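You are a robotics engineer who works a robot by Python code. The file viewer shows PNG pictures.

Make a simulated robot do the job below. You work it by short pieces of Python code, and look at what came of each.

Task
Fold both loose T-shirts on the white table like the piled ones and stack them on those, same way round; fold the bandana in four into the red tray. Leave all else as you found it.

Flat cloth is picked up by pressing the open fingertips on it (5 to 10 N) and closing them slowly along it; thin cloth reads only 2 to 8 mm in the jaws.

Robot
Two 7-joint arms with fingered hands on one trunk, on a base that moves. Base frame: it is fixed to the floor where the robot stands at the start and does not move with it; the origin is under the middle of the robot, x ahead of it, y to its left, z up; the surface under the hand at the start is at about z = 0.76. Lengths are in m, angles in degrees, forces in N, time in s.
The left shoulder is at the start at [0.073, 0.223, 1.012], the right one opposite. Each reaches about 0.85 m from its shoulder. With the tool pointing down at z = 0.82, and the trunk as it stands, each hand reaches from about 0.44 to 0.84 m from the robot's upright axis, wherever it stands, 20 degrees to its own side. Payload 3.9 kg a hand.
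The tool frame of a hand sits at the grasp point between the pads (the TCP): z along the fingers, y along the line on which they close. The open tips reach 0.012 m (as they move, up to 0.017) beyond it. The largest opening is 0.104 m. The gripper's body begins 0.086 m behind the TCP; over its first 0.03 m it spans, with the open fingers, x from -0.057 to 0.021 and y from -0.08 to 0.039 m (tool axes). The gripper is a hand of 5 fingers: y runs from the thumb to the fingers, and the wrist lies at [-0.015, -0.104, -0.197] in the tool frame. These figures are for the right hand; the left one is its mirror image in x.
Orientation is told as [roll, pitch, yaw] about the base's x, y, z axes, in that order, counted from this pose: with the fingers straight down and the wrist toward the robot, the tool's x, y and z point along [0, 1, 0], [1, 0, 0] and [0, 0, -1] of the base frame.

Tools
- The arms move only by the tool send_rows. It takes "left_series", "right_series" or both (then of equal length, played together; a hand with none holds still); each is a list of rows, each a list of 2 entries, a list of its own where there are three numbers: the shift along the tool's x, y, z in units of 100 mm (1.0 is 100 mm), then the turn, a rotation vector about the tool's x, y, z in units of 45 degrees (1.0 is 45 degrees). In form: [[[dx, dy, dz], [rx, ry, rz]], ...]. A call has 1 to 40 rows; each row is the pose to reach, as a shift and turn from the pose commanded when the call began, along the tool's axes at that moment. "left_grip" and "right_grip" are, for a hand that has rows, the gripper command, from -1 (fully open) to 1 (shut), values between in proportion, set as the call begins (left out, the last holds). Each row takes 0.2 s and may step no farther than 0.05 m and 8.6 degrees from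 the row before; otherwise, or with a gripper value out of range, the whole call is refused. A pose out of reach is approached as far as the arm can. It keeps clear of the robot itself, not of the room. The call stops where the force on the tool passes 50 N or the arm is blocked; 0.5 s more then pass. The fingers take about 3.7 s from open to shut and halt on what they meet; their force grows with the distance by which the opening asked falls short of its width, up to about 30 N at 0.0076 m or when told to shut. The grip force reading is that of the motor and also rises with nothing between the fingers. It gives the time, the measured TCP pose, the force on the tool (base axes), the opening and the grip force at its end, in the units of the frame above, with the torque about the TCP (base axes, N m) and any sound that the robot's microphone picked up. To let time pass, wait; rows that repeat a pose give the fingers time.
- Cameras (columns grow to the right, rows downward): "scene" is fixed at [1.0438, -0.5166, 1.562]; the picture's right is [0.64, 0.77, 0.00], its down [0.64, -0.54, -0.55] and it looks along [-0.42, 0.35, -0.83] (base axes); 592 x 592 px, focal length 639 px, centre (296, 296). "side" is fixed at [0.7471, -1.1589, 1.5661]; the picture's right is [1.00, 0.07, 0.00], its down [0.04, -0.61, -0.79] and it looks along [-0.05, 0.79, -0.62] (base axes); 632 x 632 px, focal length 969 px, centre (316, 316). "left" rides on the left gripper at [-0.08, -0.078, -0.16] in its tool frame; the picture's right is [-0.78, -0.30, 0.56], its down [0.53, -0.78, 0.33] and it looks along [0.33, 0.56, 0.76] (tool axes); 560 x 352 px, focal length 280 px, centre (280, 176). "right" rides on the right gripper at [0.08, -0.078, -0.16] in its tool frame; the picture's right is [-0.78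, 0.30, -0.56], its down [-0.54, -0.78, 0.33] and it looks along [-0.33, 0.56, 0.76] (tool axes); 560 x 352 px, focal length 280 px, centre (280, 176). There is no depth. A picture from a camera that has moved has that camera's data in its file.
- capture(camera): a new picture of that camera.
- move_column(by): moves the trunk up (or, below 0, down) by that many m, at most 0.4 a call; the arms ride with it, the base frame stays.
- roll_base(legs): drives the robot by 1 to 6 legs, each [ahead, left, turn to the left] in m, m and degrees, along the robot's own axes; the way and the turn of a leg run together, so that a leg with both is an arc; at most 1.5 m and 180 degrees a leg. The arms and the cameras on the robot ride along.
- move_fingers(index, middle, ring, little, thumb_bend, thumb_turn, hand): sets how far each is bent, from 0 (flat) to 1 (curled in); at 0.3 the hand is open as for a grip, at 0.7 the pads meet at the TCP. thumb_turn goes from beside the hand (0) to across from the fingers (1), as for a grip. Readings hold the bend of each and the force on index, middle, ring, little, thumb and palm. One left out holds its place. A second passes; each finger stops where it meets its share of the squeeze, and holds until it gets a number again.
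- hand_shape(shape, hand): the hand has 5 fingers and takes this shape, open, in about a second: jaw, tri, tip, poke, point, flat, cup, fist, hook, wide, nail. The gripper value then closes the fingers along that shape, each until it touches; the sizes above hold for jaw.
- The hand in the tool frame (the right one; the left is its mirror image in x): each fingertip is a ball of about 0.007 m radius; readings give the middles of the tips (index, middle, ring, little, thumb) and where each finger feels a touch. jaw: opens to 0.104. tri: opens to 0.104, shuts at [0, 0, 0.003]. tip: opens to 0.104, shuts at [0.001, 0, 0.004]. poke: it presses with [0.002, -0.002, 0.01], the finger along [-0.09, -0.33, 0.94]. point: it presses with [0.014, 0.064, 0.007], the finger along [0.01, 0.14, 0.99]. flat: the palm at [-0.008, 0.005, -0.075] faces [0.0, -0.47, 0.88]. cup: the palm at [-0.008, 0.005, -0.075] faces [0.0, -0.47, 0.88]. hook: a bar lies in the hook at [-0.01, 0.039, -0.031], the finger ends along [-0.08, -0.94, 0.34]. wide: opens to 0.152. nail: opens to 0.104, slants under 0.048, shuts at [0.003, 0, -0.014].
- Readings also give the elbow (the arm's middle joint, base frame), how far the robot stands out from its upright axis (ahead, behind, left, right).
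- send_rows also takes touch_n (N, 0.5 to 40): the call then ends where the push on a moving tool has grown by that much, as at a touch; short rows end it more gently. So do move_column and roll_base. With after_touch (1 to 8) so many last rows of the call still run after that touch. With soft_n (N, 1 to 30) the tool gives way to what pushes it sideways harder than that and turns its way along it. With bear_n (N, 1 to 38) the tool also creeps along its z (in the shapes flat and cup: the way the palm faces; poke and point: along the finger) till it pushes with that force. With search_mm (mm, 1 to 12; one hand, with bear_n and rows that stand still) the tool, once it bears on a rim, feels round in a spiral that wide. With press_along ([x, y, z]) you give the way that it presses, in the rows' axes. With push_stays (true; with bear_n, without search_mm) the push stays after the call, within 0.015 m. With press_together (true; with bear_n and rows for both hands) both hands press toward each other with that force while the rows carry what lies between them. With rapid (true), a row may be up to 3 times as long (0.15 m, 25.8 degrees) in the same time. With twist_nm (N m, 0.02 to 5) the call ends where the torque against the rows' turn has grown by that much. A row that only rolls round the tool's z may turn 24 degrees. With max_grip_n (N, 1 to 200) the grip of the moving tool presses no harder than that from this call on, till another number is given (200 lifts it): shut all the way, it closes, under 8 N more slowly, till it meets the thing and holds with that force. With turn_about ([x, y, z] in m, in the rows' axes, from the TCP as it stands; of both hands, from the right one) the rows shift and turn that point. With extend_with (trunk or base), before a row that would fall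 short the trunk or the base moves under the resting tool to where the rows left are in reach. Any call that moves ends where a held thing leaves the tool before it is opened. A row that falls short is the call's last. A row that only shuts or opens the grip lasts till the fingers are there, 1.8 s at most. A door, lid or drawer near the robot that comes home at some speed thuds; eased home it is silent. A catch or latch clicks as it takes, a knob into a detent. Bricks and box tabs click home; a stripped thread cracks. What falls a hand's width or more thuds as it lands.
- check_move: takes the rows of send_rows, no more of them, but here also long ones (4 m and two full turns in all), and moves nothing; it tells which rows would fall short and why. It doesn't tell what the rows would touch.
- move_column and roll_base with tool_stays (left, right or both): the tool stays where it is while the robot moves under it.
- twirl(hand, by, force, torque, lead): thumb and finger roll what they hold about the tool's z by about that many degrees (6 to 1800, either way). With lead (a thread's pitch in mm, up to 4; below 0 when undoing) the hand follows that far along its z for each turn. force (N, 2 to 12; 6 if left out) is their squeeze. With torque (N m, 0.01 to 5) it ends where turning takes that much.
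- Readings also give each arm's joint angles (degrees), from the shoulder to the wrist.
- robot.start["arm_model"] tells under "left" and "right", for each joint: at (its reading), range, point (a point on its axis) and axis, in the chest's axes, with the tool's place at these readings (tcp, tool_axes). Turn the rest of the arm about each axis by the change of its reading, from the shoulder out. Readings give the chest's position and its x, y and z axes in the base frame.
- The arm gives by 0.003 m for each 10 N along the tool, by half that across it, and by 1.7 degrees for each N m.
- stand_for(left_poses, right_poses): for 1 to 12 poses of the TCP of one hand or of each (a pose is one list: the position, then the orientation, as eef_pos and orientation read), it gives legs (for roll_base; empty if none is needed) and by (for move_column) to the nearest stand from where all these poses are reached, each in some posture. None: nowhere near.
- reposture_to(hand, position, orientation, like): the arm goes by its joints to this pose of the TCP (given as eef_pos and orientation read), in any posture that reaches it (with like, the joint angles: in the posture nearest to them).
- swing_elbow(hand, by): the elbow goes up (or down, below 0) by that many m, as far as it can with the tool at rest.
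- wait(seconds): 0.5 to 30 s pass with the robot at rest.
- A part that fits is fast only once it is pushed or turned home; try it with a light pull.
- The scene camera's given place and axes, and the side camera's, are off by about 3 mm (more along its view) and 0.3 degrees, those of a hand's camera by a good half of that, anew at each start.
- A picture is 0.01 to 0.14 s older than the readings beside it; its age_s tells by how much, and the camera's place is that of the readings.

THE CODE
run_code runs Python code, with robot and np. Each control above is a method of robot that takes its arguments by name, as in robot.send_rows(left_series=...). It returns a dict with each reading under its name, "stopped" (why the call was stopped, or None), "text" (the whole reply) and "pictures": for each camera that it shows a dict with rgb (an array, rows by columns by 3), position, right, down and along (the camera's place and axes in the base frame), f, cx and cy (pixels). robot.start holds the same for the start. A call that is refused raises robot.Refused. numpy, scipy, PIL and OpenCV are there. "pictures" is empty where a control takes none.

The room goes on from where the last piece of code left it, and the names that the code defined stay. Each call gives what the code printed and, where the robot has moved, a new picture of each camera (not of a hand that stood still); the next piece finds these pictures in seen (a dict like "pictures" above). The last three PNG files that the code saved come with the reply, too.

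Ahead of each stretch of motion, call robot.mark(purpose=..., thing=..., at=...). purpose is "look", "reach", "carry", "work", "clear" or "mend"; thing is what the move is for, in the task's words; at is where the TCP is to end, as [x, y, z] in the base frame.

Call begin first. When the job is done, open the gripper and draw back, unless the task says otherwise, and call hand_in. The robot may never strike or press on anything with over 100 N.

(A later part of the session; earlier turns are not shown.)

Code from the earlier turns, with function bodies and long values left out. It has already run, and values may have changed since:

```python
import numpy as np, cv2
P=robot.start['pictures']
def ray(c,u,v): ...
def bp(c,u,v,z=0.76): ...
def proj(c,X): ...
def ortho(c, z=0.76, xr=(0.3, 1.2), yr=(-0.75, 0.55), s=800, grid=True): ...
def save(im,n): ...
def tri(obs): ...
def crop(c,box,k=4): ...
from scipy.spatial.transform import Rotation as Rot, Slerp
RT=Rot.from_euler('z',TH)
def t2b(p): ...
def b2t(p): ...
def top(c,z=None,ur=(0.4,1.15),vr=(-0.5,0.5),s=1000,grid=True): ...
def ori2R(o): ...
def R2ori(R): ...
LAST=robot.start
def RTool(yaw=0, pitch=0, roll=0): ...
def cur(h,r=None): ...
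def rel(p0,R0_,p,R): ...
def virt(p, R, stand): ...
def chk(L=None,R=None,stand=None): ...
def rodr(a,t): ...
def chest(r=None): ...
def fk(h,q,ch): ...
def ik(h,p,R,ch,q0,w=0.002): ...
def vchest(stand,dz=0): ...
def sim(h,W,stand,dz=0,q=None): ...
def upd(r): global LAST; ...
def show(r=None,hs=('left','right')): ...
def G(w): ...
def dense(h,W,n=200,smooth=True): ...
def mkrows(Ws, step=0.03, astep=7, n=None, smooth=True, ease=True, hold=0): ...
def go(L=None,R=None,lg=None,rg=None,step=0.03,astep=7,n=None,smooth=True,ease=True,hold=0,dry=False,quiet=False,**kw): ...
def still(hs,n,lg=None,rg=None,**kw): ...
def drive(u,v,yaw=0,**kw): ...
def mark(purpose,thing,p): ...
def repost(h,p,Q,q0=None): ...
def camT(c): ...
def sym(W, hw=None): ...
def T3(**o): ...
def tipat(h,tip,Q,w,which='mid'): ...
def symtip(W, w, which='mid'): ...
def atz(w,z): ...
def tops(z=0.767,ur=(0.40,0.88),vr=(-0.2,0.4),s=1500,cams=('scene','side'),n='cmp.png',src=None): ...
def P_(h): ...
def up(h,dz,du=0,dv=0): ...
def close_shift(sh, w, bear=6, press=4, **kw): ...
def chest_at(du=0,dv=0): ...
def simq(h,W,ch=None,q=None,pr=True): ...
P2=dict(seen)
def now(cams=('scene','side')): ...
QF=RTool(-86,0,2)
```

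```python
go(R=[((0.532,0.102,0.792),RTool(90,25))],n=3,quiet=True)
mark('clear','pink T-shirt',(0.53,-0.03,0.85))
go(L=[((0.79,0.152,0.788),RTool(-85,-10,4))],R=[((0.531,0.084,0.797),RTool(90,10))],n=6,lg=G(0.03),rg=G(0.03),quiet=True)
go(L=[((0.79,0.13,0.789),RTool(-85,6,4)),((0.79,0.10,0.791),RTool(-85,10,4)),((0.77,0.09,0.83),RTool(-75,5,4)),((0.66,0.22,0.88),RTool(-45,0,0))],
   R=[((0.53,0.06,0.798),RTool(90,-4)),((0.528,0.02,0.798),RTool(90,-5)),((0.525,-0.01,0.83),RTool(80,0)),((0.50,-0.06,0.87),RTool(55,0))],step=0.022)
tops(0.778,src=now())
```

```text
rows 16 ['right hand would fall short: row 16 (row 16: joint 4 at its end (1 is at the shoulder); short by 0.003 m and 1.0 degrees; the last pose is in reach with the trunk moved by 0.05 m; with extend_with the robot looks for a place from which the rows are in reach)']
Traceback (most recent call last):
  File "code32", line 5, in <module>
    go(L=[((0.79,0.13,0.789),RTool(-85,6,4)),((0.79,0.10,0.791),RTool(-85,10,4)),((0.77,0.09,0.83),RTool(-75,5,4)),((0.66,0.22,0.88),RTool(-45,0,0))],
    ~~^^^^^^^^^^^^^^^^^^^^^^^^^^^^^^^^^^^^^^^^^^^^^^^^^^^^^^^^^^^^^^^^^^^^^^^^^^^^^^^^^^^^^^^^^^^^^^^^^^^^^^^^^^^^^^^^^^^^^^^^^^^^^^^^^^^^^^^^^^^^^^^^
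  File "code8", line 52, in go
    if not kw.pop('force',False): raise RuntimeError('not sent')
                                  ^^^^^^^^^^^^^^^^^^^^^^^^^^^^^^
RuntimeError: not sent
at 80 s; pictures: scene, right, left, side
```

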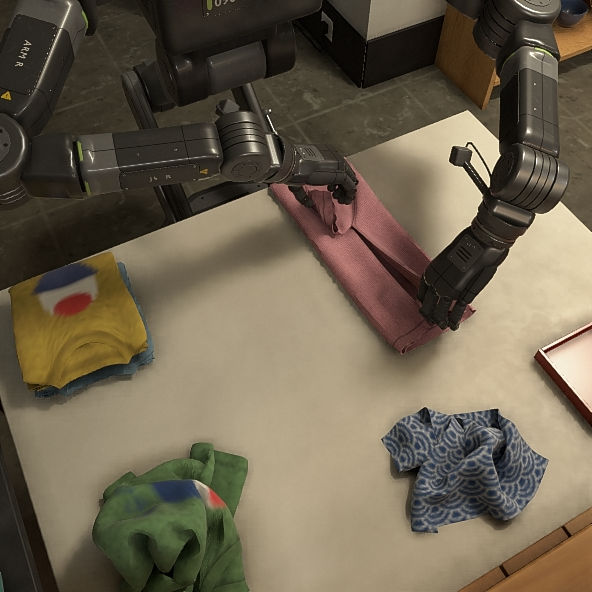

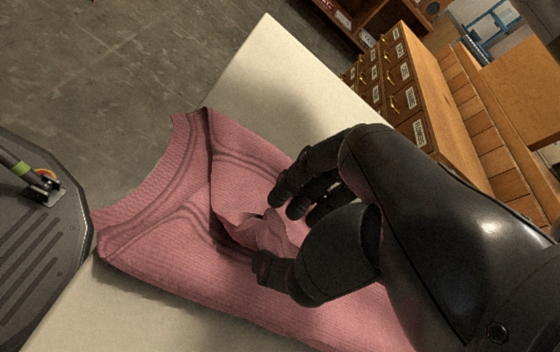

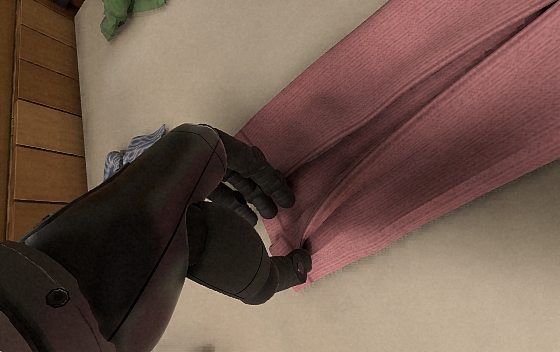

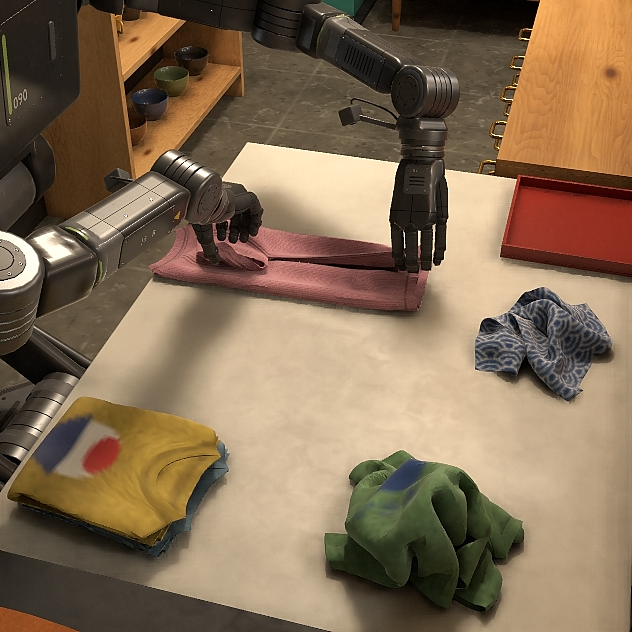

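```python
P3=dict(seen)
go(L=[((0.79,0.13,0.789),RTool(-85,6,4)),((0.79,0.10,0.791),RTool(-85,10,4)),((0.77,0.10,0.835),RTool(-75,5,4)),((0.66,0.22,0.88),RTool(-45,5,0))],
   R=[((0.53,0.06,0.798),RTool(90,-4)),((0.528,0.02,0.798),RTool(90,-5)),((0.535,-0.01,0.83),RTool(80,0)),((0.60,-0.04,0.87),RTool(50,0))],step=0.022)
tops(0.778,src=now())
```

```text
t 83.5 stopped None base [0.178 0.092] -0.3 chest z 1.0939
  left [0.6602 0.2192 0.8805] ori [  0.3  -4.7 -44.9] F [ 0.  -0.1  0. ] w 0.031 gf 0.0 ff [0.0, 0.1, 0.0, 0.0, 0.0, 0.0] q [ 83  55 -78 118  70 -55  21]
  right [ 0.6008 -0.039   0.8709] ori [-0.1 -0.2 50.1] F [0.1 0.  0. ] w 0.0316 gf 0.0 ff [0.0, 0.1, 0.1, 0.0, 0.0, 0.0] q [ 92  59 -88 127  73 -54  22]
  > left joints allow a turn about the tool's z of: [190.0, -140.0]
  > right joints allow a turn about the tool's z of: [130.0, -200.0]
at 84 s; pictures: scene, right, left, side, cmp.png
```

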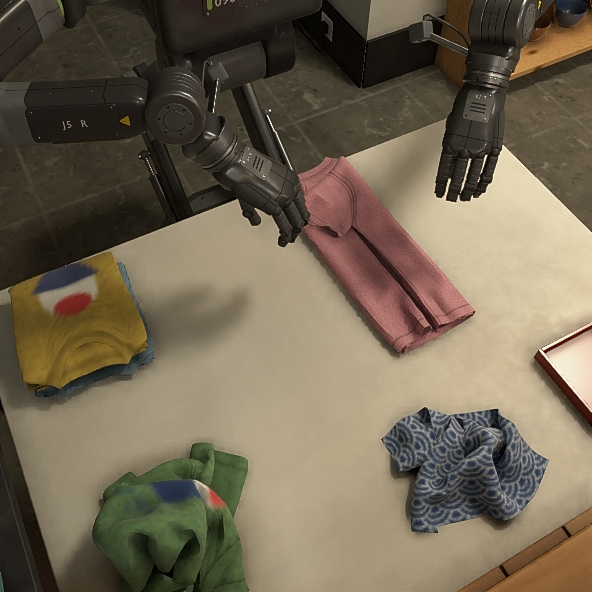

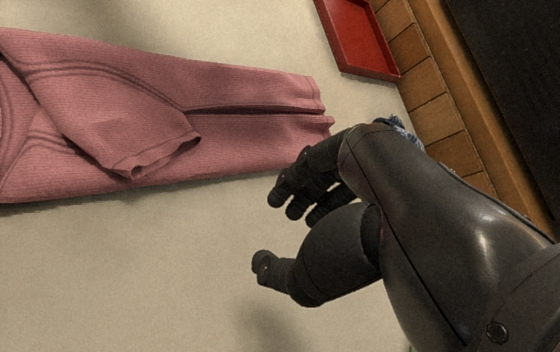

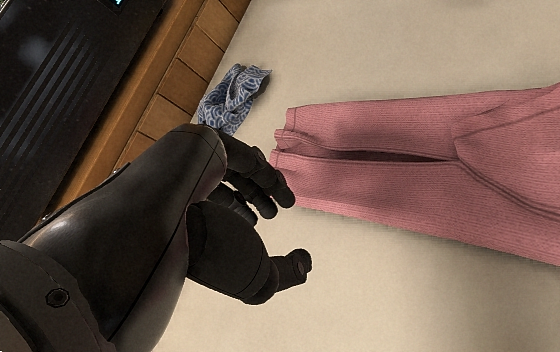

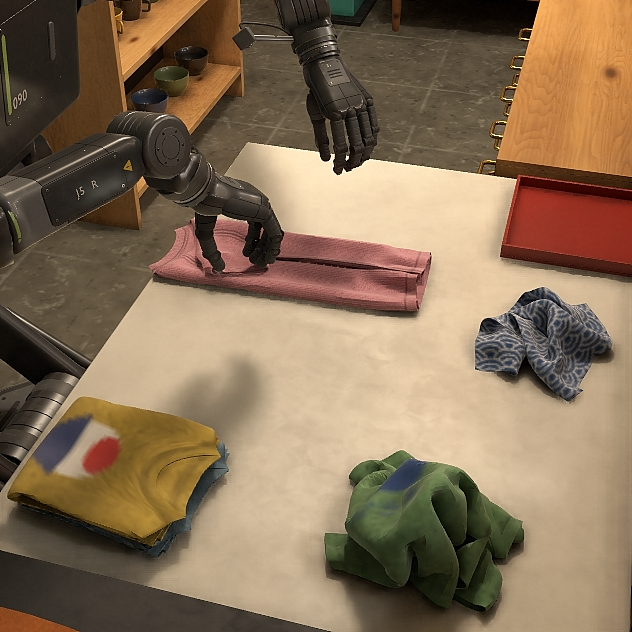

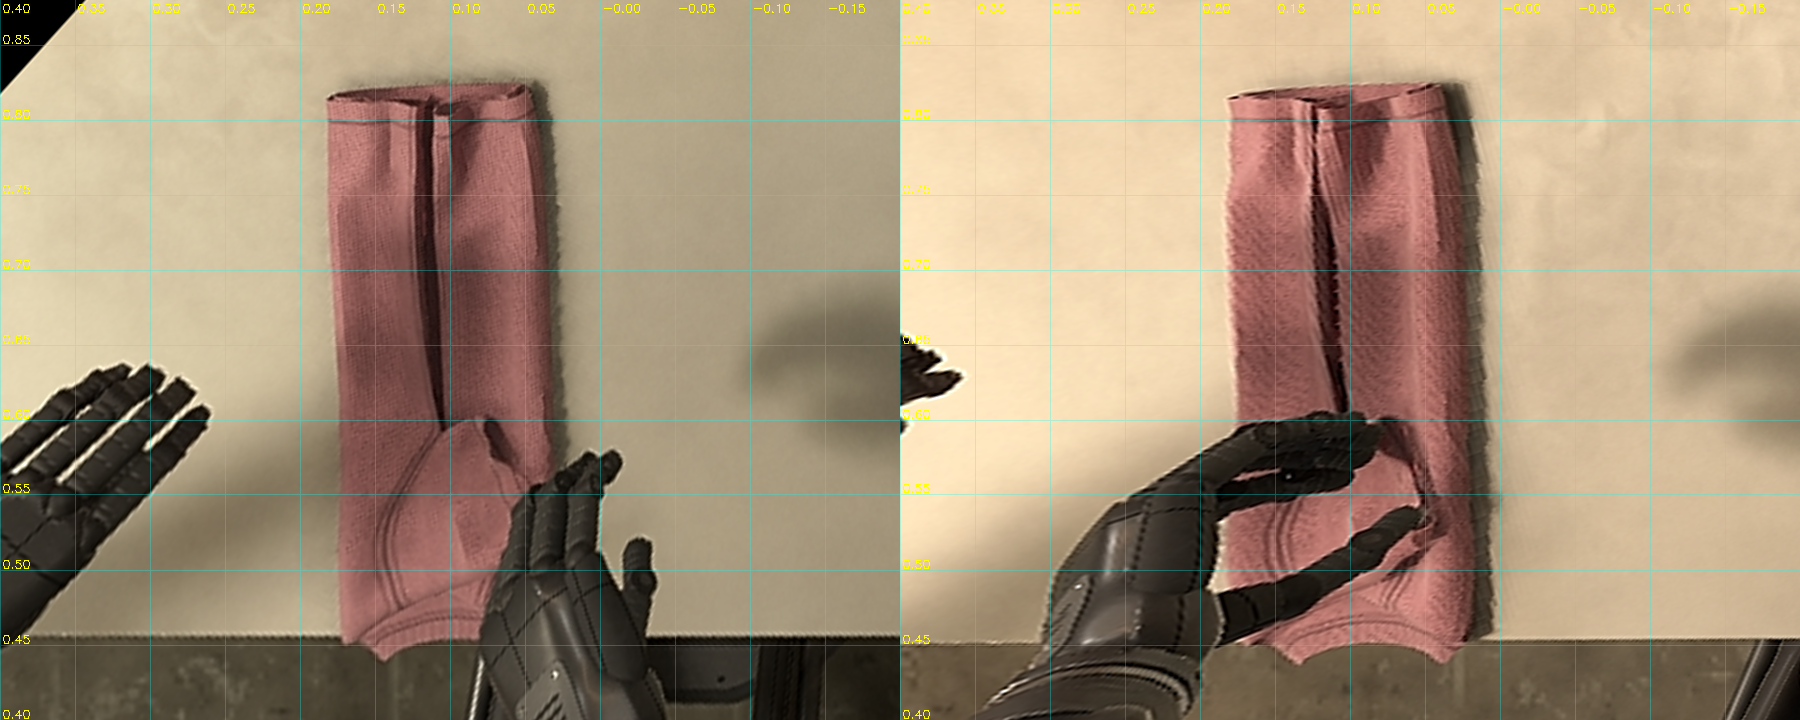

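```python
def big(c,k=2): return cv2.resize(np.ascontiguousarray(c['rgb']),None,fx=k,fy=k,interpolation=cv2.INTER_CUBIC)
def gam(im,g=0.65): return (255*(im/255.)**g).astype(np.uint8)
save(gam(np.vstack([big(P2['left']),big(P['right'])])),'z.png')
for nm,c,pts in (('P3 right',P3['right'],[(85,256),(40,322),(267,13),(210,98)]),('P2 right',P2['right'],[(229,55),(160,141),(0,330)]),('scene',seen['scene'],[(468.5,110.5),(0,290),(200,211.5)]),('side',seen['side'],[(247.5,142.5),(0,488),(100,348)])):
    print(nm,[np.round(bp(camT(c),u,v,0.762),3).tolist() for u,v in pts])
tops(0.762,(0.41,0.56),(-0.02,0.22),3500,('scene','side'))
save(np.hstack([top(c,0.762,(0.41,0.56),(-0.02,0.22),3500) for c in (P3['right'],P2['right'])]),'z2.png')
```

```text
P3 right [[0.444, 0.03, 0.762], [0.445, -0.002, 0.762], [0.445, 0.445, 0.762], [0.449, 0.199, 0.762]]
P2 right [[0.449, 0.034, 0.762], [0.446, -0.074, 0.762], [0.442, -0.19, 0.762]]
scene [[0.444, 0.447, 0.762], [0.44, -0.421, 0.762], [0.438, -0.092, 0.762]]
side [[0.441, 0.452, 0.762], [0.442, -0.378, 0.762], [0.441, -0.129, 0.762]]
at 84 s; pictures: z.png, cmp.png, z2.png
```

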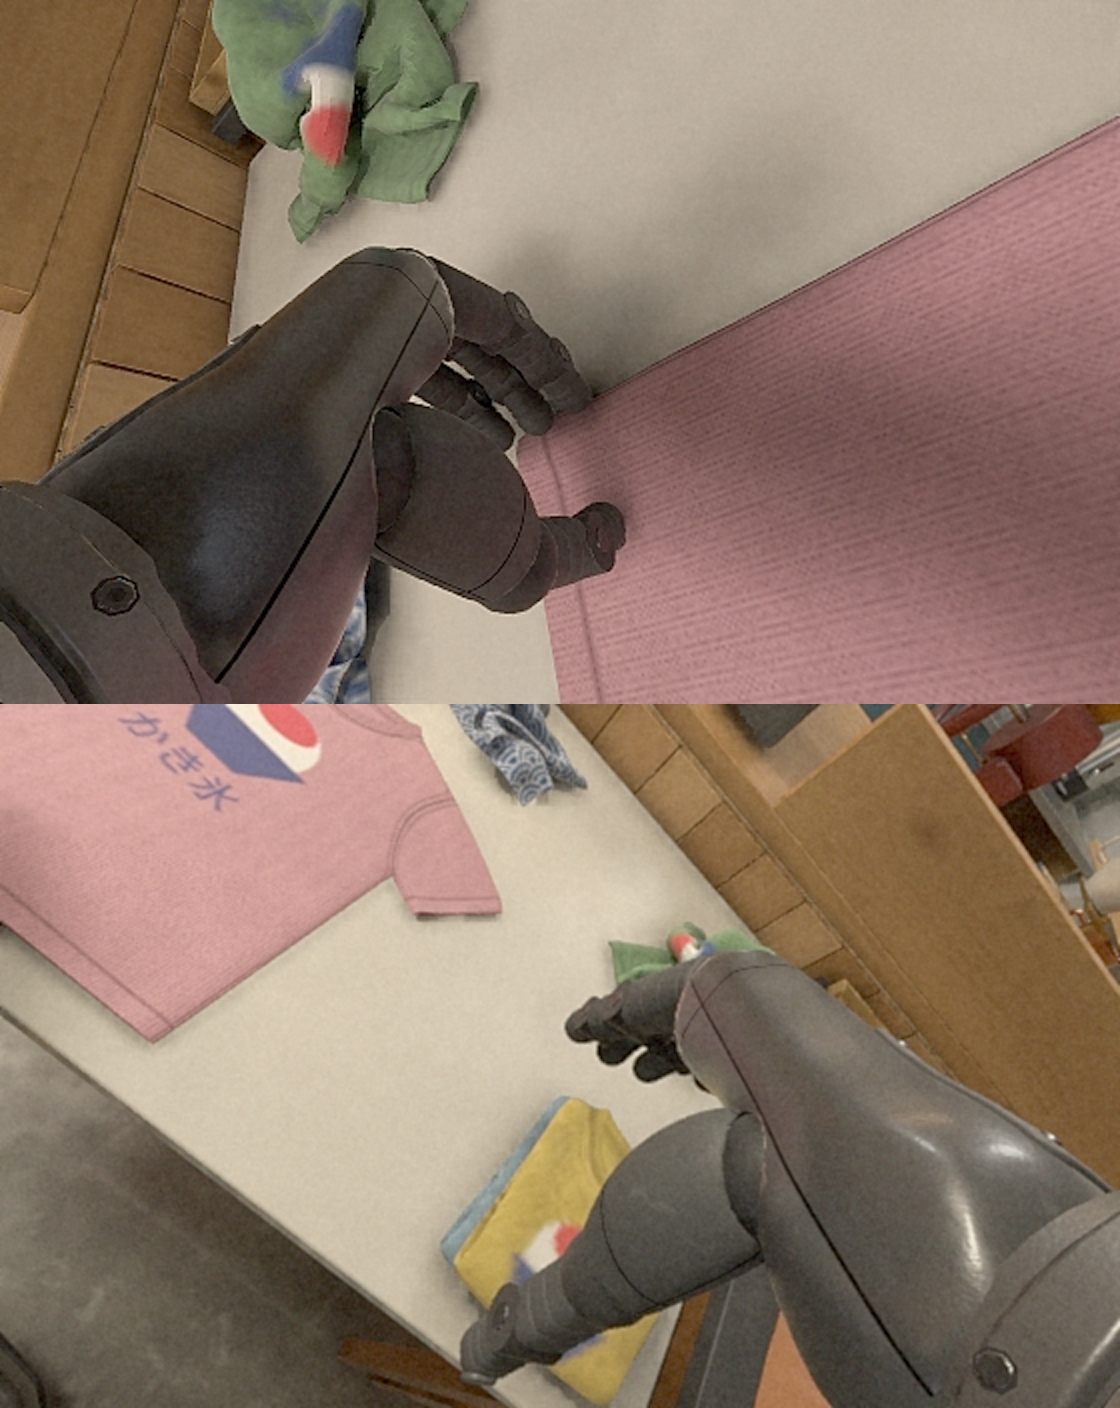

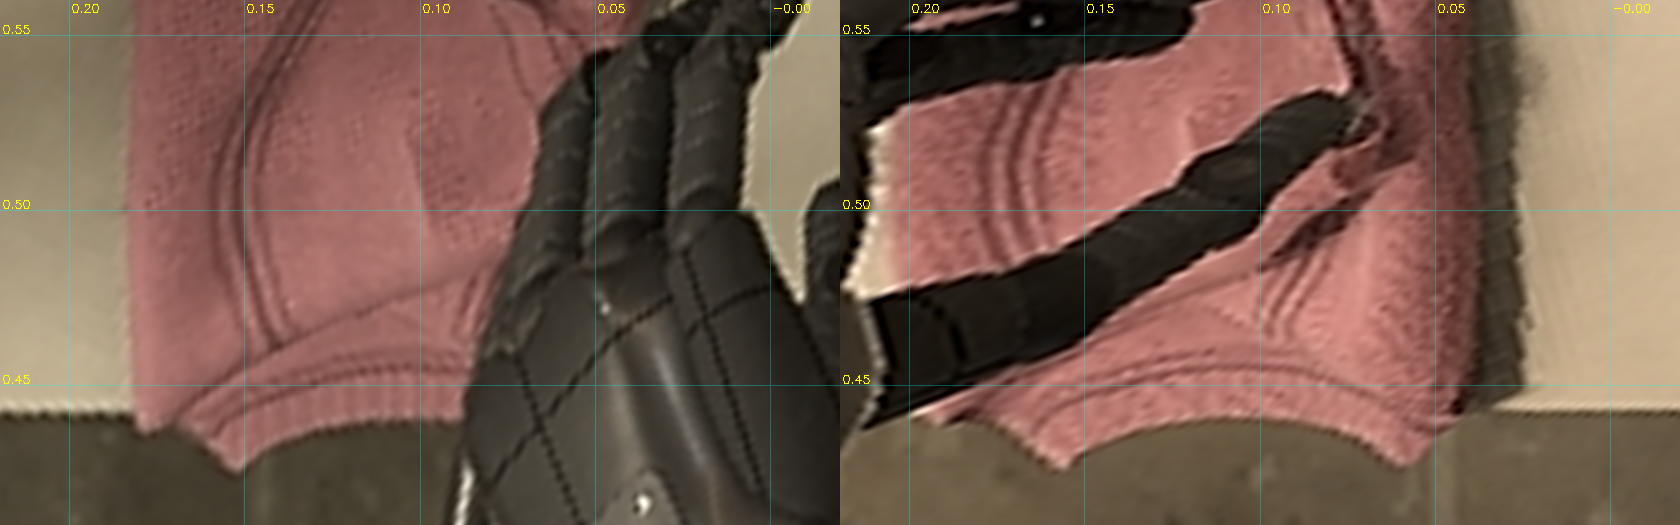

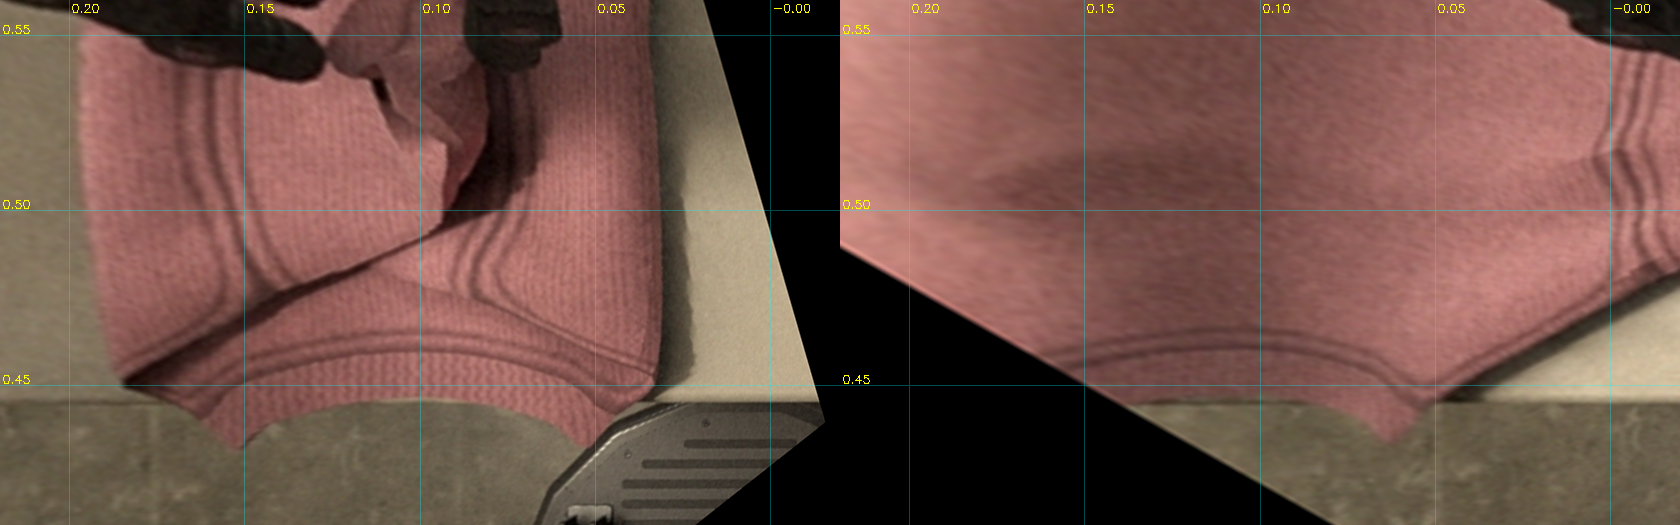

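```python
VC=0.103
mark('reach','pink T-shirt shoulders',(0.434,VC-0.053,0.767))
drive(0.02,0.09,0)
W=[(0.50,VC,0.075,0.83,32,26,0),(0.482,VC,0.053,0.795,40,25,0),(0.481,VC,0.053,0.772,40,25,0)]
kw=symtip(W,0.06,'im')
go(**kw,dry=True)
simq('left',kw['L']);simq('right',kw['R'])
for p_,Q in kw['L']: print(np.round(p_,3),'cam',np.round(p_+b2t(Q.apply([-0.08,-0.078,-0.16])),3),'thumb',np.round(p_+b2t(Q.apply([0,-0.037,0.0035])),3))
```

```text
t 85.6 stopped None base [0.029 0.091] 0.7 chest z 1.0938
  left [0.5069 0.2211 0.8802] ori [  0.2  -4.6 -44.5] F [ 0.  -0.2  0. ] w 0.031 gf 0.1 ff [0.0, 0.0, 0.0, 0.1, 0.0, 0.1] q [ 83  55 -78 118  70 -55  21]
  right [ 0.4493 -0.0388  0.8705] ori [-0.1 -0.2 50.6] F [0.4 0.4 0.2] w 0.0316 gf 0.1 ff [0.1, 0.0, 0.1, 0.0, 0.1, 0.0] q [ 92  59 -88 127  73 -54  22]
rows 10 ['every row is in reach']
left [0.469 0.19  0.814] [ 35  53 -60 134  -6 -50  62] err 0.000 0.0 elbow [0.18 0.56 0.91] wrist [0.3  0.29 0.93]
left [0.453 0.167 0.774] [ 20  46 -58 129 -33 -43  71] err 0.000 0.0 elbow [0.13 0.54 0.86] wrist [0.27 0.27 0.86]
left [0.452 0.167 0.751] [ 17  45 -58 125 -37 -40  74] err 0.000 0.0 elbow [0.12 0.53 0.85] wrist [0.27 0.27 0.84]
right [0.469 0.016 0.814] [ 46  51 -74 134 -11 -56  71] err 0.000 0.0 elbow [ 0.22 -0.37  0.92] wrist [ 0.3  -0.08  0.93]
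right [0.453 0.039 0.774] [ 33  46 -74 128 -36 -53  80] err 0.000 0.0 elbow [ 0.19 -0.35  0.87] wrist [ 0.27 -0.06  0.86]
right [0.452 0.039 0.751] [ 30  45 -73 124 -41 -50  82] err 0.000 0.0 elbow [ 0.18 -0.35  0.87] wrist [ 0.27 -0.06  0.84]
[0.469 0.19  0.814] cam [0.298 0.185 0.908] thumb [0.442 0.203 0.791]
[0.453 0.167 0.774] cam [0.272 0.163 0.847] thumb [0.429 0.178 0.748]
[0.452 0.167 0.751] cam [0.271 0.163 0.824] thumb [0.428 0.178 0.725]
at 86 s; pictures: scene, right, left, side
```

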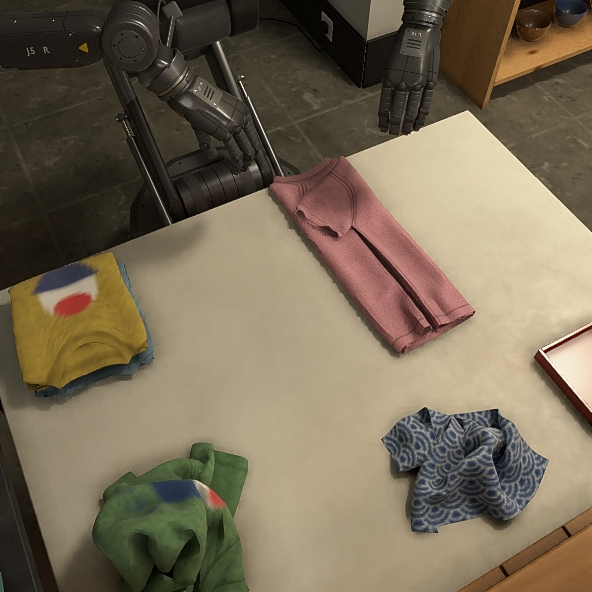

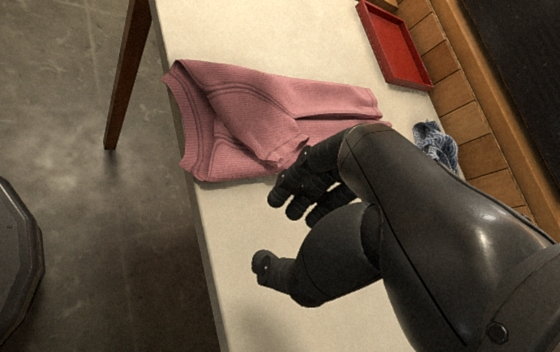

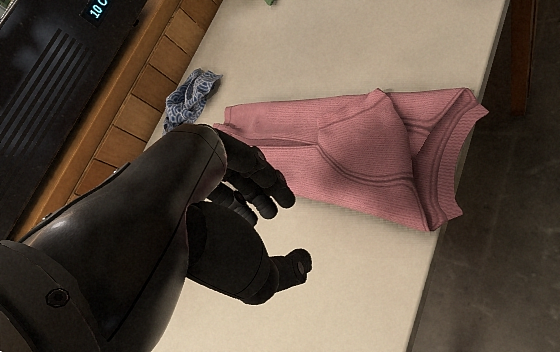

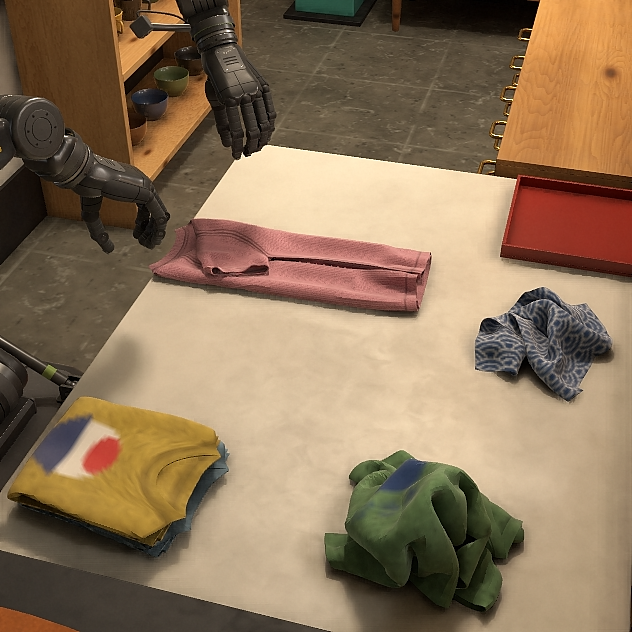

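```python
go(**kw,lg=G(0.06),rg=G(0.06),step=0.022)
dn=RTool(0,40).inv().apply([0,0,-1]).tolist()
still(['left','right'],3,bear_n=4,press_along=dn)
go(L=[up('left',-0.0008,-0.034)],R=[up('right',-0.0008,-0.034)],step=0.01,bear_n=4,press_along=dn)
```

```text
t 89.0 stopped None base [0.029 0.091] 0.7 chest z 1.0933
  left [0.4517 0.1659 0.7513] ori [  0.  -40.1 -25.1] F [-0.4 -0.1  0.1] w 0.0594 gf 0.1 ff [0.0, 0.0, 0.0, 0.1, 0.0, 0.1] q [ 29  49 -71 125 -41 -46  84]
  right [0.4523 0.0384 0.7513] ori [  0.  -40.1  25. ] F [0.9 1.1 0.5] w 0.0586 gf 0.1 ff [0.0, 0.0, 0.1, 0.1, 0.1, 0.0] q [ 40  46 -85 125 -42 -55  90]
  > left joints allow a turn about the tool's z of: [110.0, -120.0]
  > right joints allow a turn about the tool's z of: [120.0, -310.0]
t 90.2 stopped None base [0.029 0.091] 0.7 chest z 1.0934
  left [0.4517 0.1661 0.7485] ori [ -0.1 -40.3 -25.1] F [-0.7  0.1  3.3] w 0.0602 gf 0.1 ff [0.1, 0.0, 0.0, 0.0, 0.0, 0.1] q [ 28  49 -71 125 -42 -45  85]
  right [0.4514 0.0388 0.7488] ori [  0.  -40.2  25. ] F [1.2 0.9 2.8] w 0.0596 gf 0.1 ff [0.1, 0.1, 0.0, 0.1, 0.0, 0.0] q [ 40  46 -85 124 -42 -55  90]
  > left joints allow a turn about the tool's z of: [110.0, -120.0]
  > right joints allow a turn about the tool's z of: [130.0, -310.0]
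t 91.7 stopped None base [0.029 0.091] 0.7 chest z 1.0934
  left [0.4182 0.1656 0.7483] ori [ -0.  -40.5 -25.1] F [ 1.3 -0.   4.6] w 0.0597 gf 0.1 ff [0.1, 0.0, 0.0, 0.0, 0.1, 0.0] q [ 23  50 -71 128 -47 -48  85]
  right [0.4183 0.038  0.7486] ori [ -0.1 -40.4  25. ] F [2.2 2.4 4.7] w 0.0586 gf 0.0 ff [0.0, 0.0, 0.0, 0.1, 0.0, 0.1] q [ 35  47 -86 128 -47 -58  89]
  > left joints allow a turn about the tool's z of: [100.0, -120.0]
  > right joints allow a turn about the tool's z of: [120.0, -110.0]
at 92 s; pictures: scene, right, left, side
```

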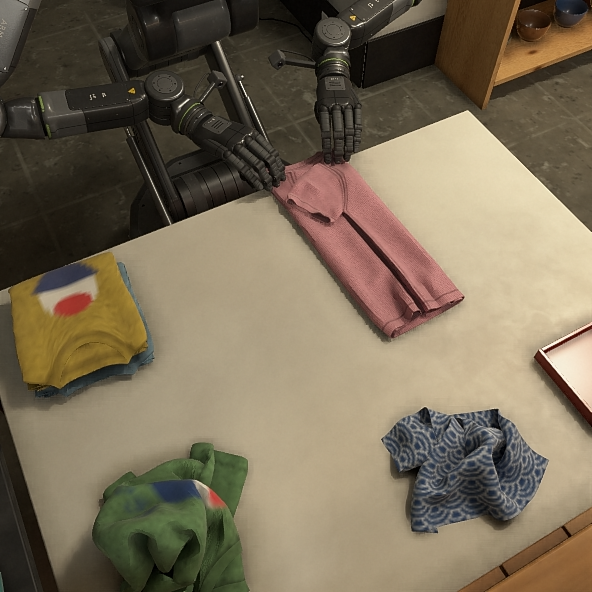

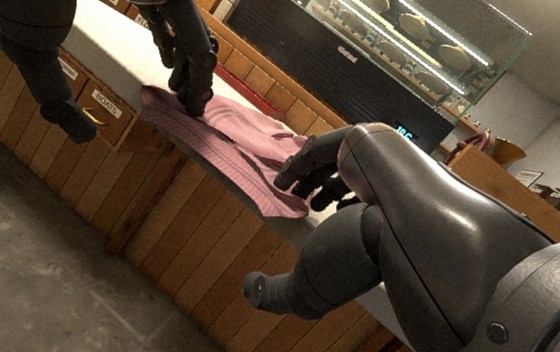

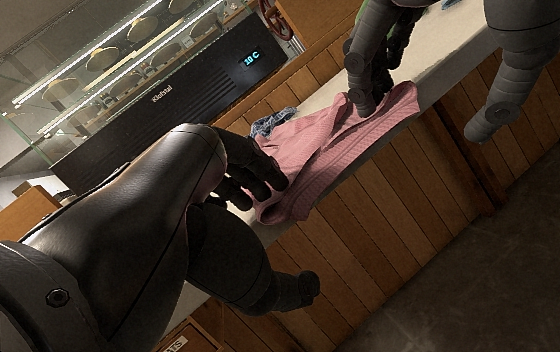

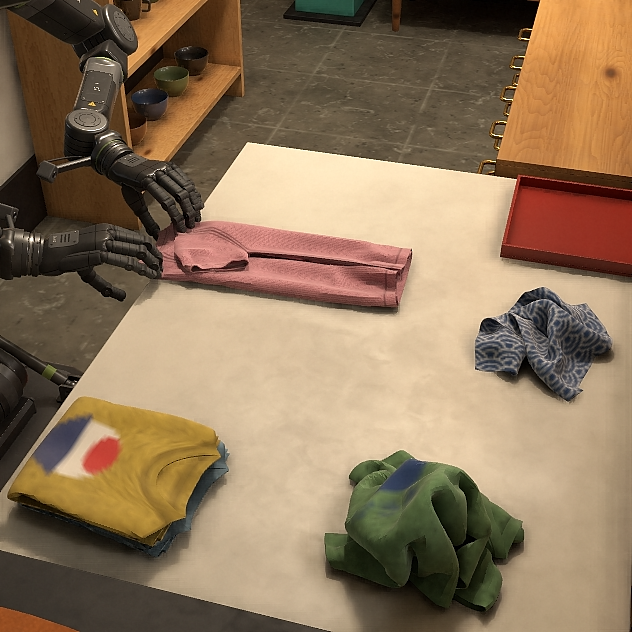

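```python
T3(right=(264,216),left=(417,117));T3(right=(142,120),left=(306,220))
T3(right=(308,213),left=(414,84));T3(right=(141,88),left=(258,221))
print(bp(camT(seen['scene']),390,338,0.765),bp(camT(seen['scene']),464,297,0.772))
save(gam(np.hstack([crop(seen['left'],(200,60,460,260),3),crop(seen['right'],(100,60,360,260),3)])),'z.png')
```

```text
[0.408 0.049 0.753] [[-2.1, 2.3], [-2.1, -2.2]]
[0.404 0.152 0.75 ] [[-1.1, 1.1], [-1.1, -1.3]]
[0.422 0.028 0.769] [[-3.0, 3.2], [-2.6, -3.2]]
[0.42  0.177 0.763] [[0.8, -0.9], [0.8, 0.9]]
[0.7880709  0.05400745 0.765     ] [0.7832642  0.18570767 0.772     ]
at 92 s; pictures: z.png
```

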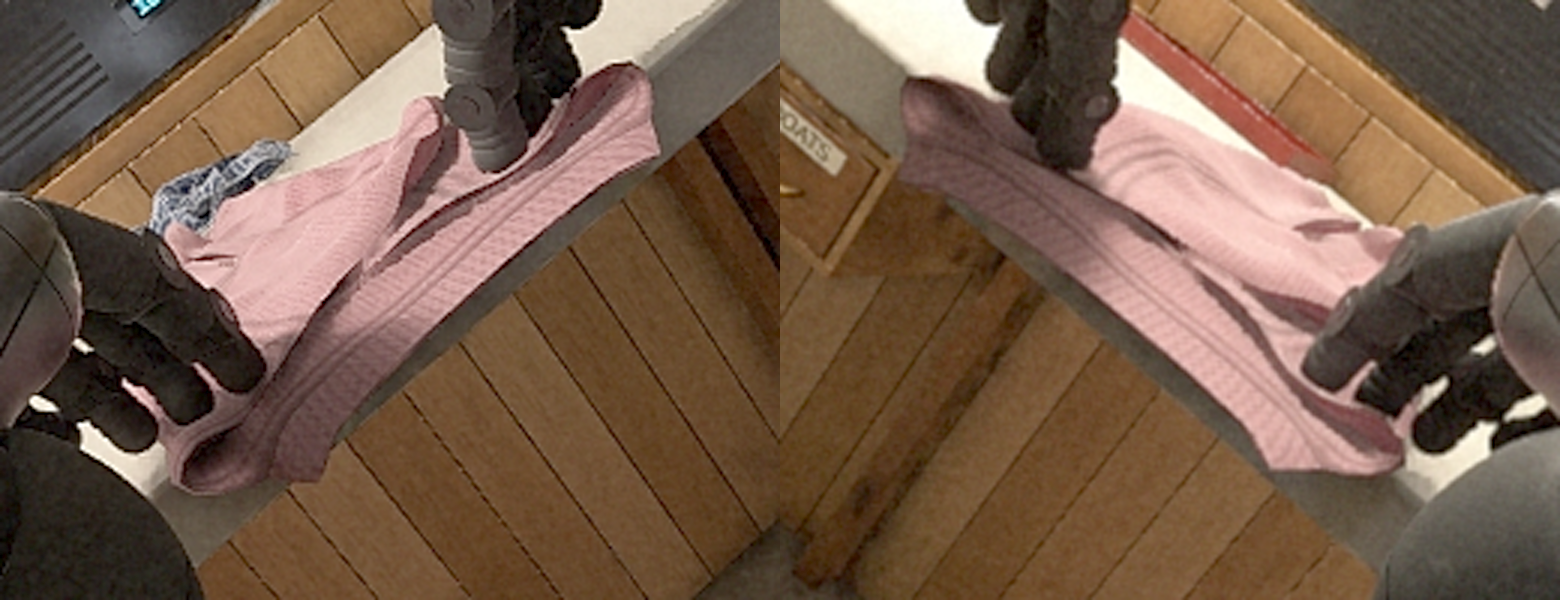

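```python
VC=0.101
QGL=RTool(-25,40);QGR=RTool(25,40)
go(L=[((0.445,VC+0.058,0.782),QGL)],R=[((0.445,VC-0.058,0.782),QGR)],n=9,hold=5,ease=False,lg=1,rg=1)
def rotv(Q,a): # turn about the table's v axis; a>0 swings the fingers back toward the robot
    return RT*Rot.from_euler('y',a,degrees=True)*RT.inv()*Q
def strip(W,hw=0.058):
    return dict(L=[((u,vc+hw,z),rotv(QGL,40-p)) for u,vc,z,p in W],R=[((u,vc-hw,z),rotv(QGR,40-p)) for u,vc,z,p in W])
mark('carry','pink T-shirt to the pile',(0.66,-0.395,0.83))
go(**strip([(0.452,VC,0.83,35),(0.48,VC,0.92,22)]),step=0.025)
```

```text
t 95.1 stopped None base [0.029 0.091] 0.7 chest z 1.0933
  left [0.4452 0.1588 0.7809] ori [ -0.1 -39.5 -25.1] F [-0.  -0.8 -0.1] w 0.0063 gf 29.9 ff [0.1, 0.0, 0.0, 0.0, 0.1, 0.0] q [ 30  49 -70 131 -34 -50  78]
  right [0.4458 0.0444 0.7812] ori [  0.1 -39.7  24.9] F [1.5 1.9 0.4] w 0.0 gf 29.8 ff [0.0, 0.0, 0.0, 0.0, 0.0, 0.1] q [ 41  46 -82 130 -36 -58  83]
  > left joints allow a turn about the tool's z of: [110.0, -110.0]
  > right joints allow a turn about the tool's z of: [110.0, -110.0]
t 97.8 stopped None base [0.029 0.091] 0.7 chest z 1.0933
  left [0.4795 0.1587 0.9194] ori [ -8.2 -23.5 -20.2] F [ 0.2 -1.5 -0.7] w 0.0054 gf 30.1 ff [0.0, 0.0, 0.0, 0.0, 0.0, 0.0] q [ 64  47 -62 137  28 -70  64]
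  right [0.4799 0.0433 0.9195] ori [  8.2 -23.3  20.8] F [ 1.2  1.9 -0.1] w 0.0 gf 30.1 ff [0.0, 0.0, 0.0, 0.0, 0.1, 0.1] q [ 71  45 -70 136  26 -71  70]
  > left joints allow a turn about the tool's z of: [240.0, -50.0]
  > right joints allow a turn about the tool's z of: [90.0, -240.0]
at 98 s; pictures: scene, right, left, side
```

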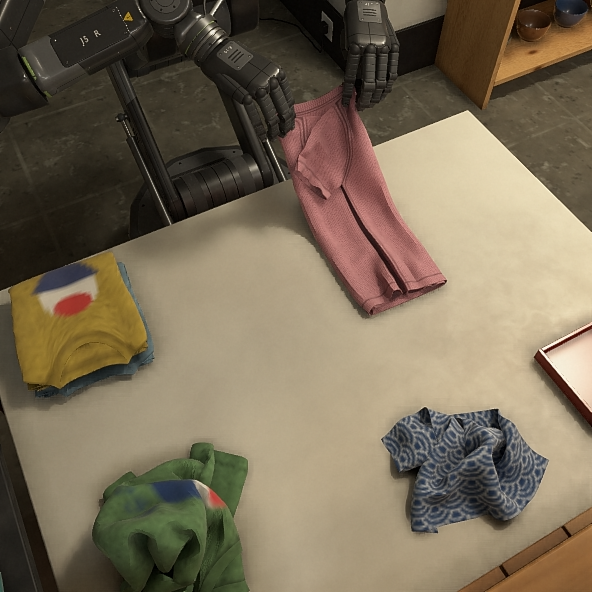

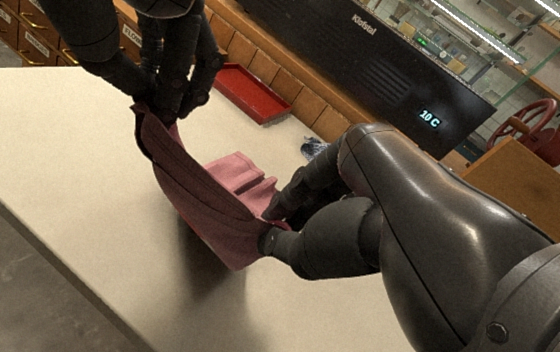

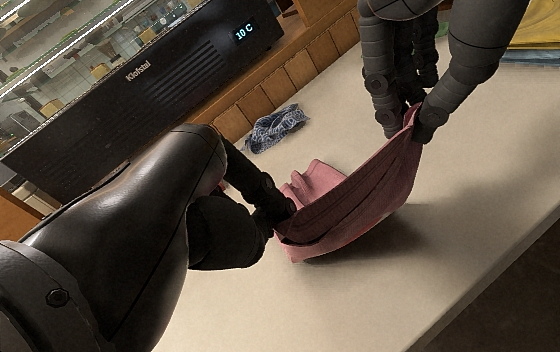

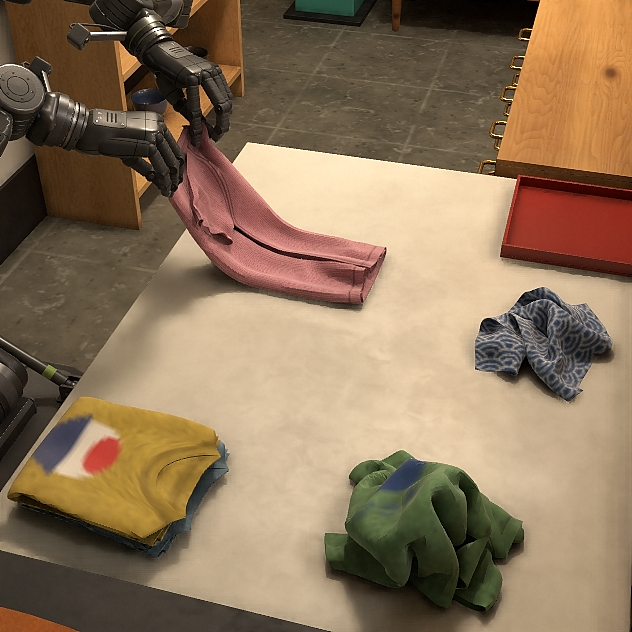

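```python
go(**strip([(0.53,VC,1.03,15),(0.585,VC-0.01,1.12,10),(0.60,VC-0.04,1.17,10)]),step=0.028)
def chest_stand(u,v,yaw):
    x,y,hd=LAST['robot x, y, heading'];cp,cR=chest()
    Q=Rot.from_euler('z',yaw-12.1-hd,degrees=True)
    return t2b([u,v,0])+Q.apply(cp-[x,y,0]),Q.as_matrix()@cR
VP=-0.339
WL=[(0.665,VP,1.17,10),(0.58,VP,1.09,10),(0.46,VP,0.97,5),(0.47,VP,0.93,-5),(0.56,VP,0.92,-25),(0.64,VP,0.85,-40),(0.70,VP,0.85,-40)]
for st in ((0.13,-0.17,-20),(0.12,-0.2,-10)):
    kw=strip(WL);simq('left',kw['L'],chest_stand(*st));simq('right',kw['R'],chest_stand(*st));print()
```

```text
t 103.3 stopped None base [0.029 0.091] 0.7 chest z 1.0948
  left [0.5997 0.1179 1.1699] ori [-12.4 -12.  -19.2] F [-0.1 -1.5 -0.3] w 0.0053 gf 29.7 ff [0.0, 0.1, 0.1, 0.1, 0.1, 0.0] q [103  22 -52  86  68 -86  42]
  right [0.6003 0.0029 1.1706] ori [ 12.6 -12.3  19.3] F [ 0.7  1.8 -0.5] w 0.0 gf 30.2 ff [0.0, 0.0, 0.0, 0.1, 0.0, 0.0] q [104  32 -55  89  75 -83  39]
  > left joints allow a turn about the tool's z of: [100.0, -110.0]
  > right joints allow a turn about the tool's z of: [120.0, -100.0]
left [ 0.665 -0.281  1.17 ] [120  35 -74 100  73 -85  69] err 0.000 0.0 elbow [0.55 0.09 1.2 ] wrist [ 0.55 -0.18  1.33]
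left [ 0.58  -0.281  1.09 ] [124  38 -86 123  70 -82  92] err 0.000 0.0 elbow [0.54 0.11 1.22] wrist [ 0.47 -0.18  1.25]
left [ 0.46  -0.281  0.97 ] [122  26 -97 143  62 -86 127] err 0.001 0.3 elbow [0.55 0.04 1.22] wrist [ 0.36 -0.18  1.14]
left [ 0.47  -0.281  0.93 ] [112  32 -98 140  60 -79 121] err 0.000 0.0 elbow [0.56 0.07 1.17] wrist [ 0.4  -0.18  1.12]
left [ 0.56  -0.281  0.92 ] [101  42 -90 115  82 -68  88] err 0.000 0.0 elbow [0.56 0.12 1.11] wrist [ 0.56 -0.18  1.12]
left [ 0.64  -0.281  0.85 ] [ 88  36 -85  86  96 -68  62] err 0.000 0.0 elbow [0.57 0.1  1.05] wrist [ 0.69 -0.18  1.04]
left [ 0.7   -0.281  0.85 ] [ 87  31 -82  68  98 -72  49] err 0.000 0.0 elbow [0.57 0.06 1.05] wrist [ 0.75 -0.18  1.04]
right [ 0.665 -0.397  1.17 ] [106  24 -58  74  89 -76  16] err 0.000 0.0 elbow [ 0.33 -0.61  1.15] wrist [ 0.55 -0.5   1.33]
right [ 0.58  -0.397  1.09 ] [ 98  41 -61 104  88 -69  29] err 0.000 0.0 elbow [ 0.27 -0.67  1.11] wrist [ 0.47 -0.5   1.25]
right [ 0.46  -0.397  0.97 ] [ 85  60 -65 133  82 -61  39] err 0.000 0.0 elbow [ 0.16 -0.72  1.06] wrist [ 0.36 -0.5   1.14]
right [ 0.47  -0.397  0.93 ] [ 84  55 -70 125  85 -64  37] err 0.000 0.0 elbow [ 0.19 -0.71  1.05] wrist [ 0.4  -0.5   1.12]
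right [ 0.56  -0.397  0.92 ] [ 92  34 -77  89 100 -77  26] err 0.000 0.0 elbow [ 0.3  -0.65  1.07] wrist [ 0.56 -0.5   1.12]
right [ 0.64  -0.397  0.85 ] [ 90   8 -85  39 107 -88   4] err 0.000 0.0 elbow [ 0.39 -0.53  1.06] wrist [ 0.69 -0.5   1.04]
right [ 0.7   -0.397  0.85 ] [ 92  -8 -81   8 103 -88 -10] err 0.016 5.1 elbow [ 0.42 -0.45  1.07] wrist [ 0.72 -0.49  1.05]

left [ 0.665 -0.281  1.17 ] [115  26 -70  93  72 -82  62] err 0.000 0.0 elbow [0.51 0.08 1.19] wrist [ 0.55 -0.18  1.33]
left [ 0.58  -0.281  1.09 ] [118  32 -81 117  69 -79  84] err 0.000 0.0 elbow [0.49 0.12 1.2 ] wrist [ 0.47 -0.18  1.25]
left [ 0.46  -0.281  0.97 ] [116  26 -93 140  58 -82 116] err 0.000 0.0 elbow [0.51 0.08 1.19] wrist [ 0.36 -0.18  1.14]
left [ 0.47  -0.281  0.93 ] [108  29 -94 136  60 -75 110] err 0.000 0.0 elbow [0.51 0.1  1.15] wrist [ 0.4  -0.18  1.12]
left [ 0.56  -0.281  0.92 ] [ 98  33 -87 108  84 -68  78] err 0.000 0.0 elbow [0.51 0.12 1.1 ] wrist [ 0.56 -0.18  1.12]
left [ 0.64  -0.281  0.85 ] [ 87  24 -83  74  97 -72  52] err 0.000 0.0 elbow [0.52 0.07 1.04] wrist [ 0.69 -0.18  1.04]
left [ 0.7   -0.281  0.85 ] [ 88  16 -81  53 100 -76  39] err 0.000 0.0 elbow [0.53 0.02 1.05] wrist [ 0.75 -0.18  1.04]
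right [ 0.665 -0.397  1.17 ] [107  35 -59  84  87 -77  25] err 0.000 0.0 elbow [ 0.36 -0.65  1.15] wrist [ 0.55 -0.5   1.33]
right [ 0.58  -0.397  1.09 ] [100  51 -63 112  86 -70  38] err 0.000 0.0 elbow [ 0.3  -0.71  1.11] wrist [ 0.47 -0.5   1.25]
right [ 0.46  -0.397  0.97 ] [ 88  69 -67 141  78 -60  50] err 0.000 0.0 elbow [ 0.2  -0.75  1.08] wrist [ 0.36 -0.5   1.14]
right [ 0.47  -0.397  0.93 ] [ 86  65 -71 133  81 -63  47] err 0.000 0.0 elbow [ 0.23 -0.74  1.07] wrist [ 0.4  -0.5   1.12]
right [ 0.56  -0.397  0.92 ] [ 91  45 -77  98  98 -76  34] err 0.000 0.0 elbow [ 0.33 -0.69  1.07] wrist [ 0.56 -0.5   1.12]
right [ 0.64  -0.397  0.85 ] [ 89  24 -84  57 106 -84  16] err 0.000 0.0 elbow [ 0.4  -0.59  1.05] wrist [ 0.69 -0.5   1.04]
right [ 0.7   -0.397  0.85 ] [ 92   1 -81  11 105 -91  -6] err 0.001 0.3 elbow [ 0.45 -0.48  1.06] wrist [ 0.75 -0.5   1.04]
at 103 s; pictures: scene, right, left, side
```

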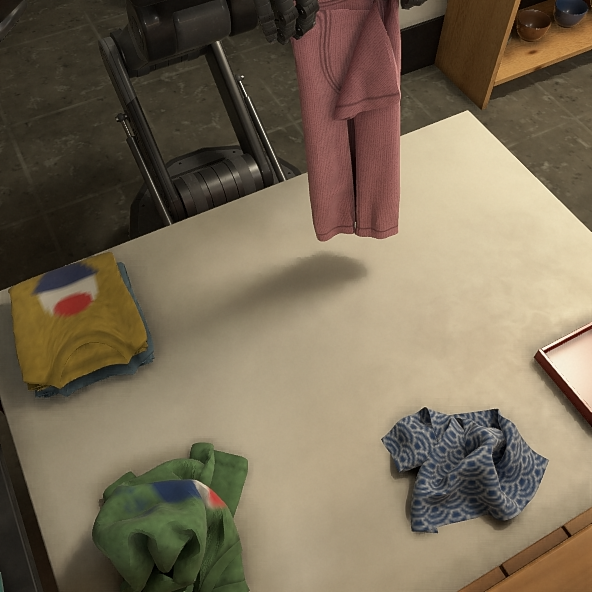

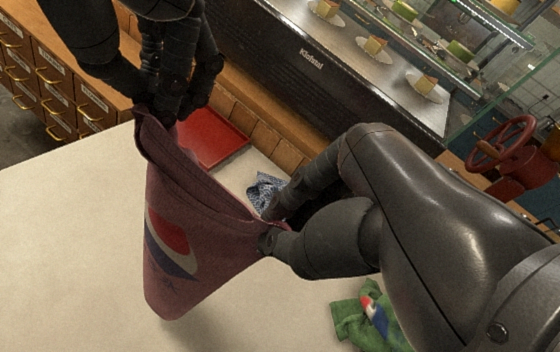

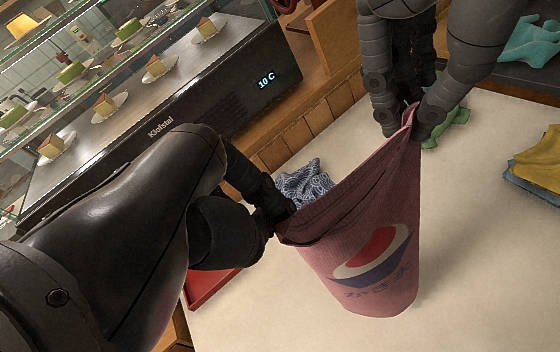

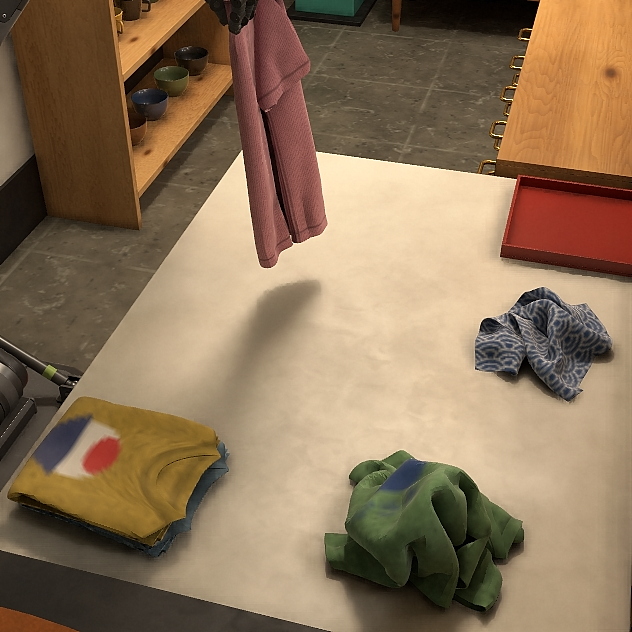

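```python
a=T3(scene=(319,240),side=(263,267));b=T3(scene=(398,235),side=(326,226));c=T3(scene=(357,235),side=(296,242))
print('hem yaw',np.degrees(np.arctan2(-(b-a)[0],(b-a)[1])))
print([np.round(bp(camT(seen['left']),u,v,0.55),2).tolist() for u,v in [(483,80),(559,95),(520,40)]])
```

```text
[0.612 0.033 0.811] [[-0.4, -1.7], [1.3, 1.3]]
[0.671 0.133 0.826] [[-0.1, -0.5], [0.4, 0.4]]
[0.644 0.079 0.829] [[-0.2, -0.8], [0.6, 0.6]]
hem yaw -30.38486818884979
[[1.01, -0.72, 0.55], [0.8, -0.73, 0.55], [1.03, -0.94, 0.55]]
at 103 s; pictures: none, as the robot has not moved
```

```python
c=now(('scene','side','left','right'))
save(np.hstack([crop(c['scene'],(270,0,430,260),3),crop(c['side'],(200,20,360,280),3)]),'z.png')
```

```text
at 106 s; pictures: z.png
```

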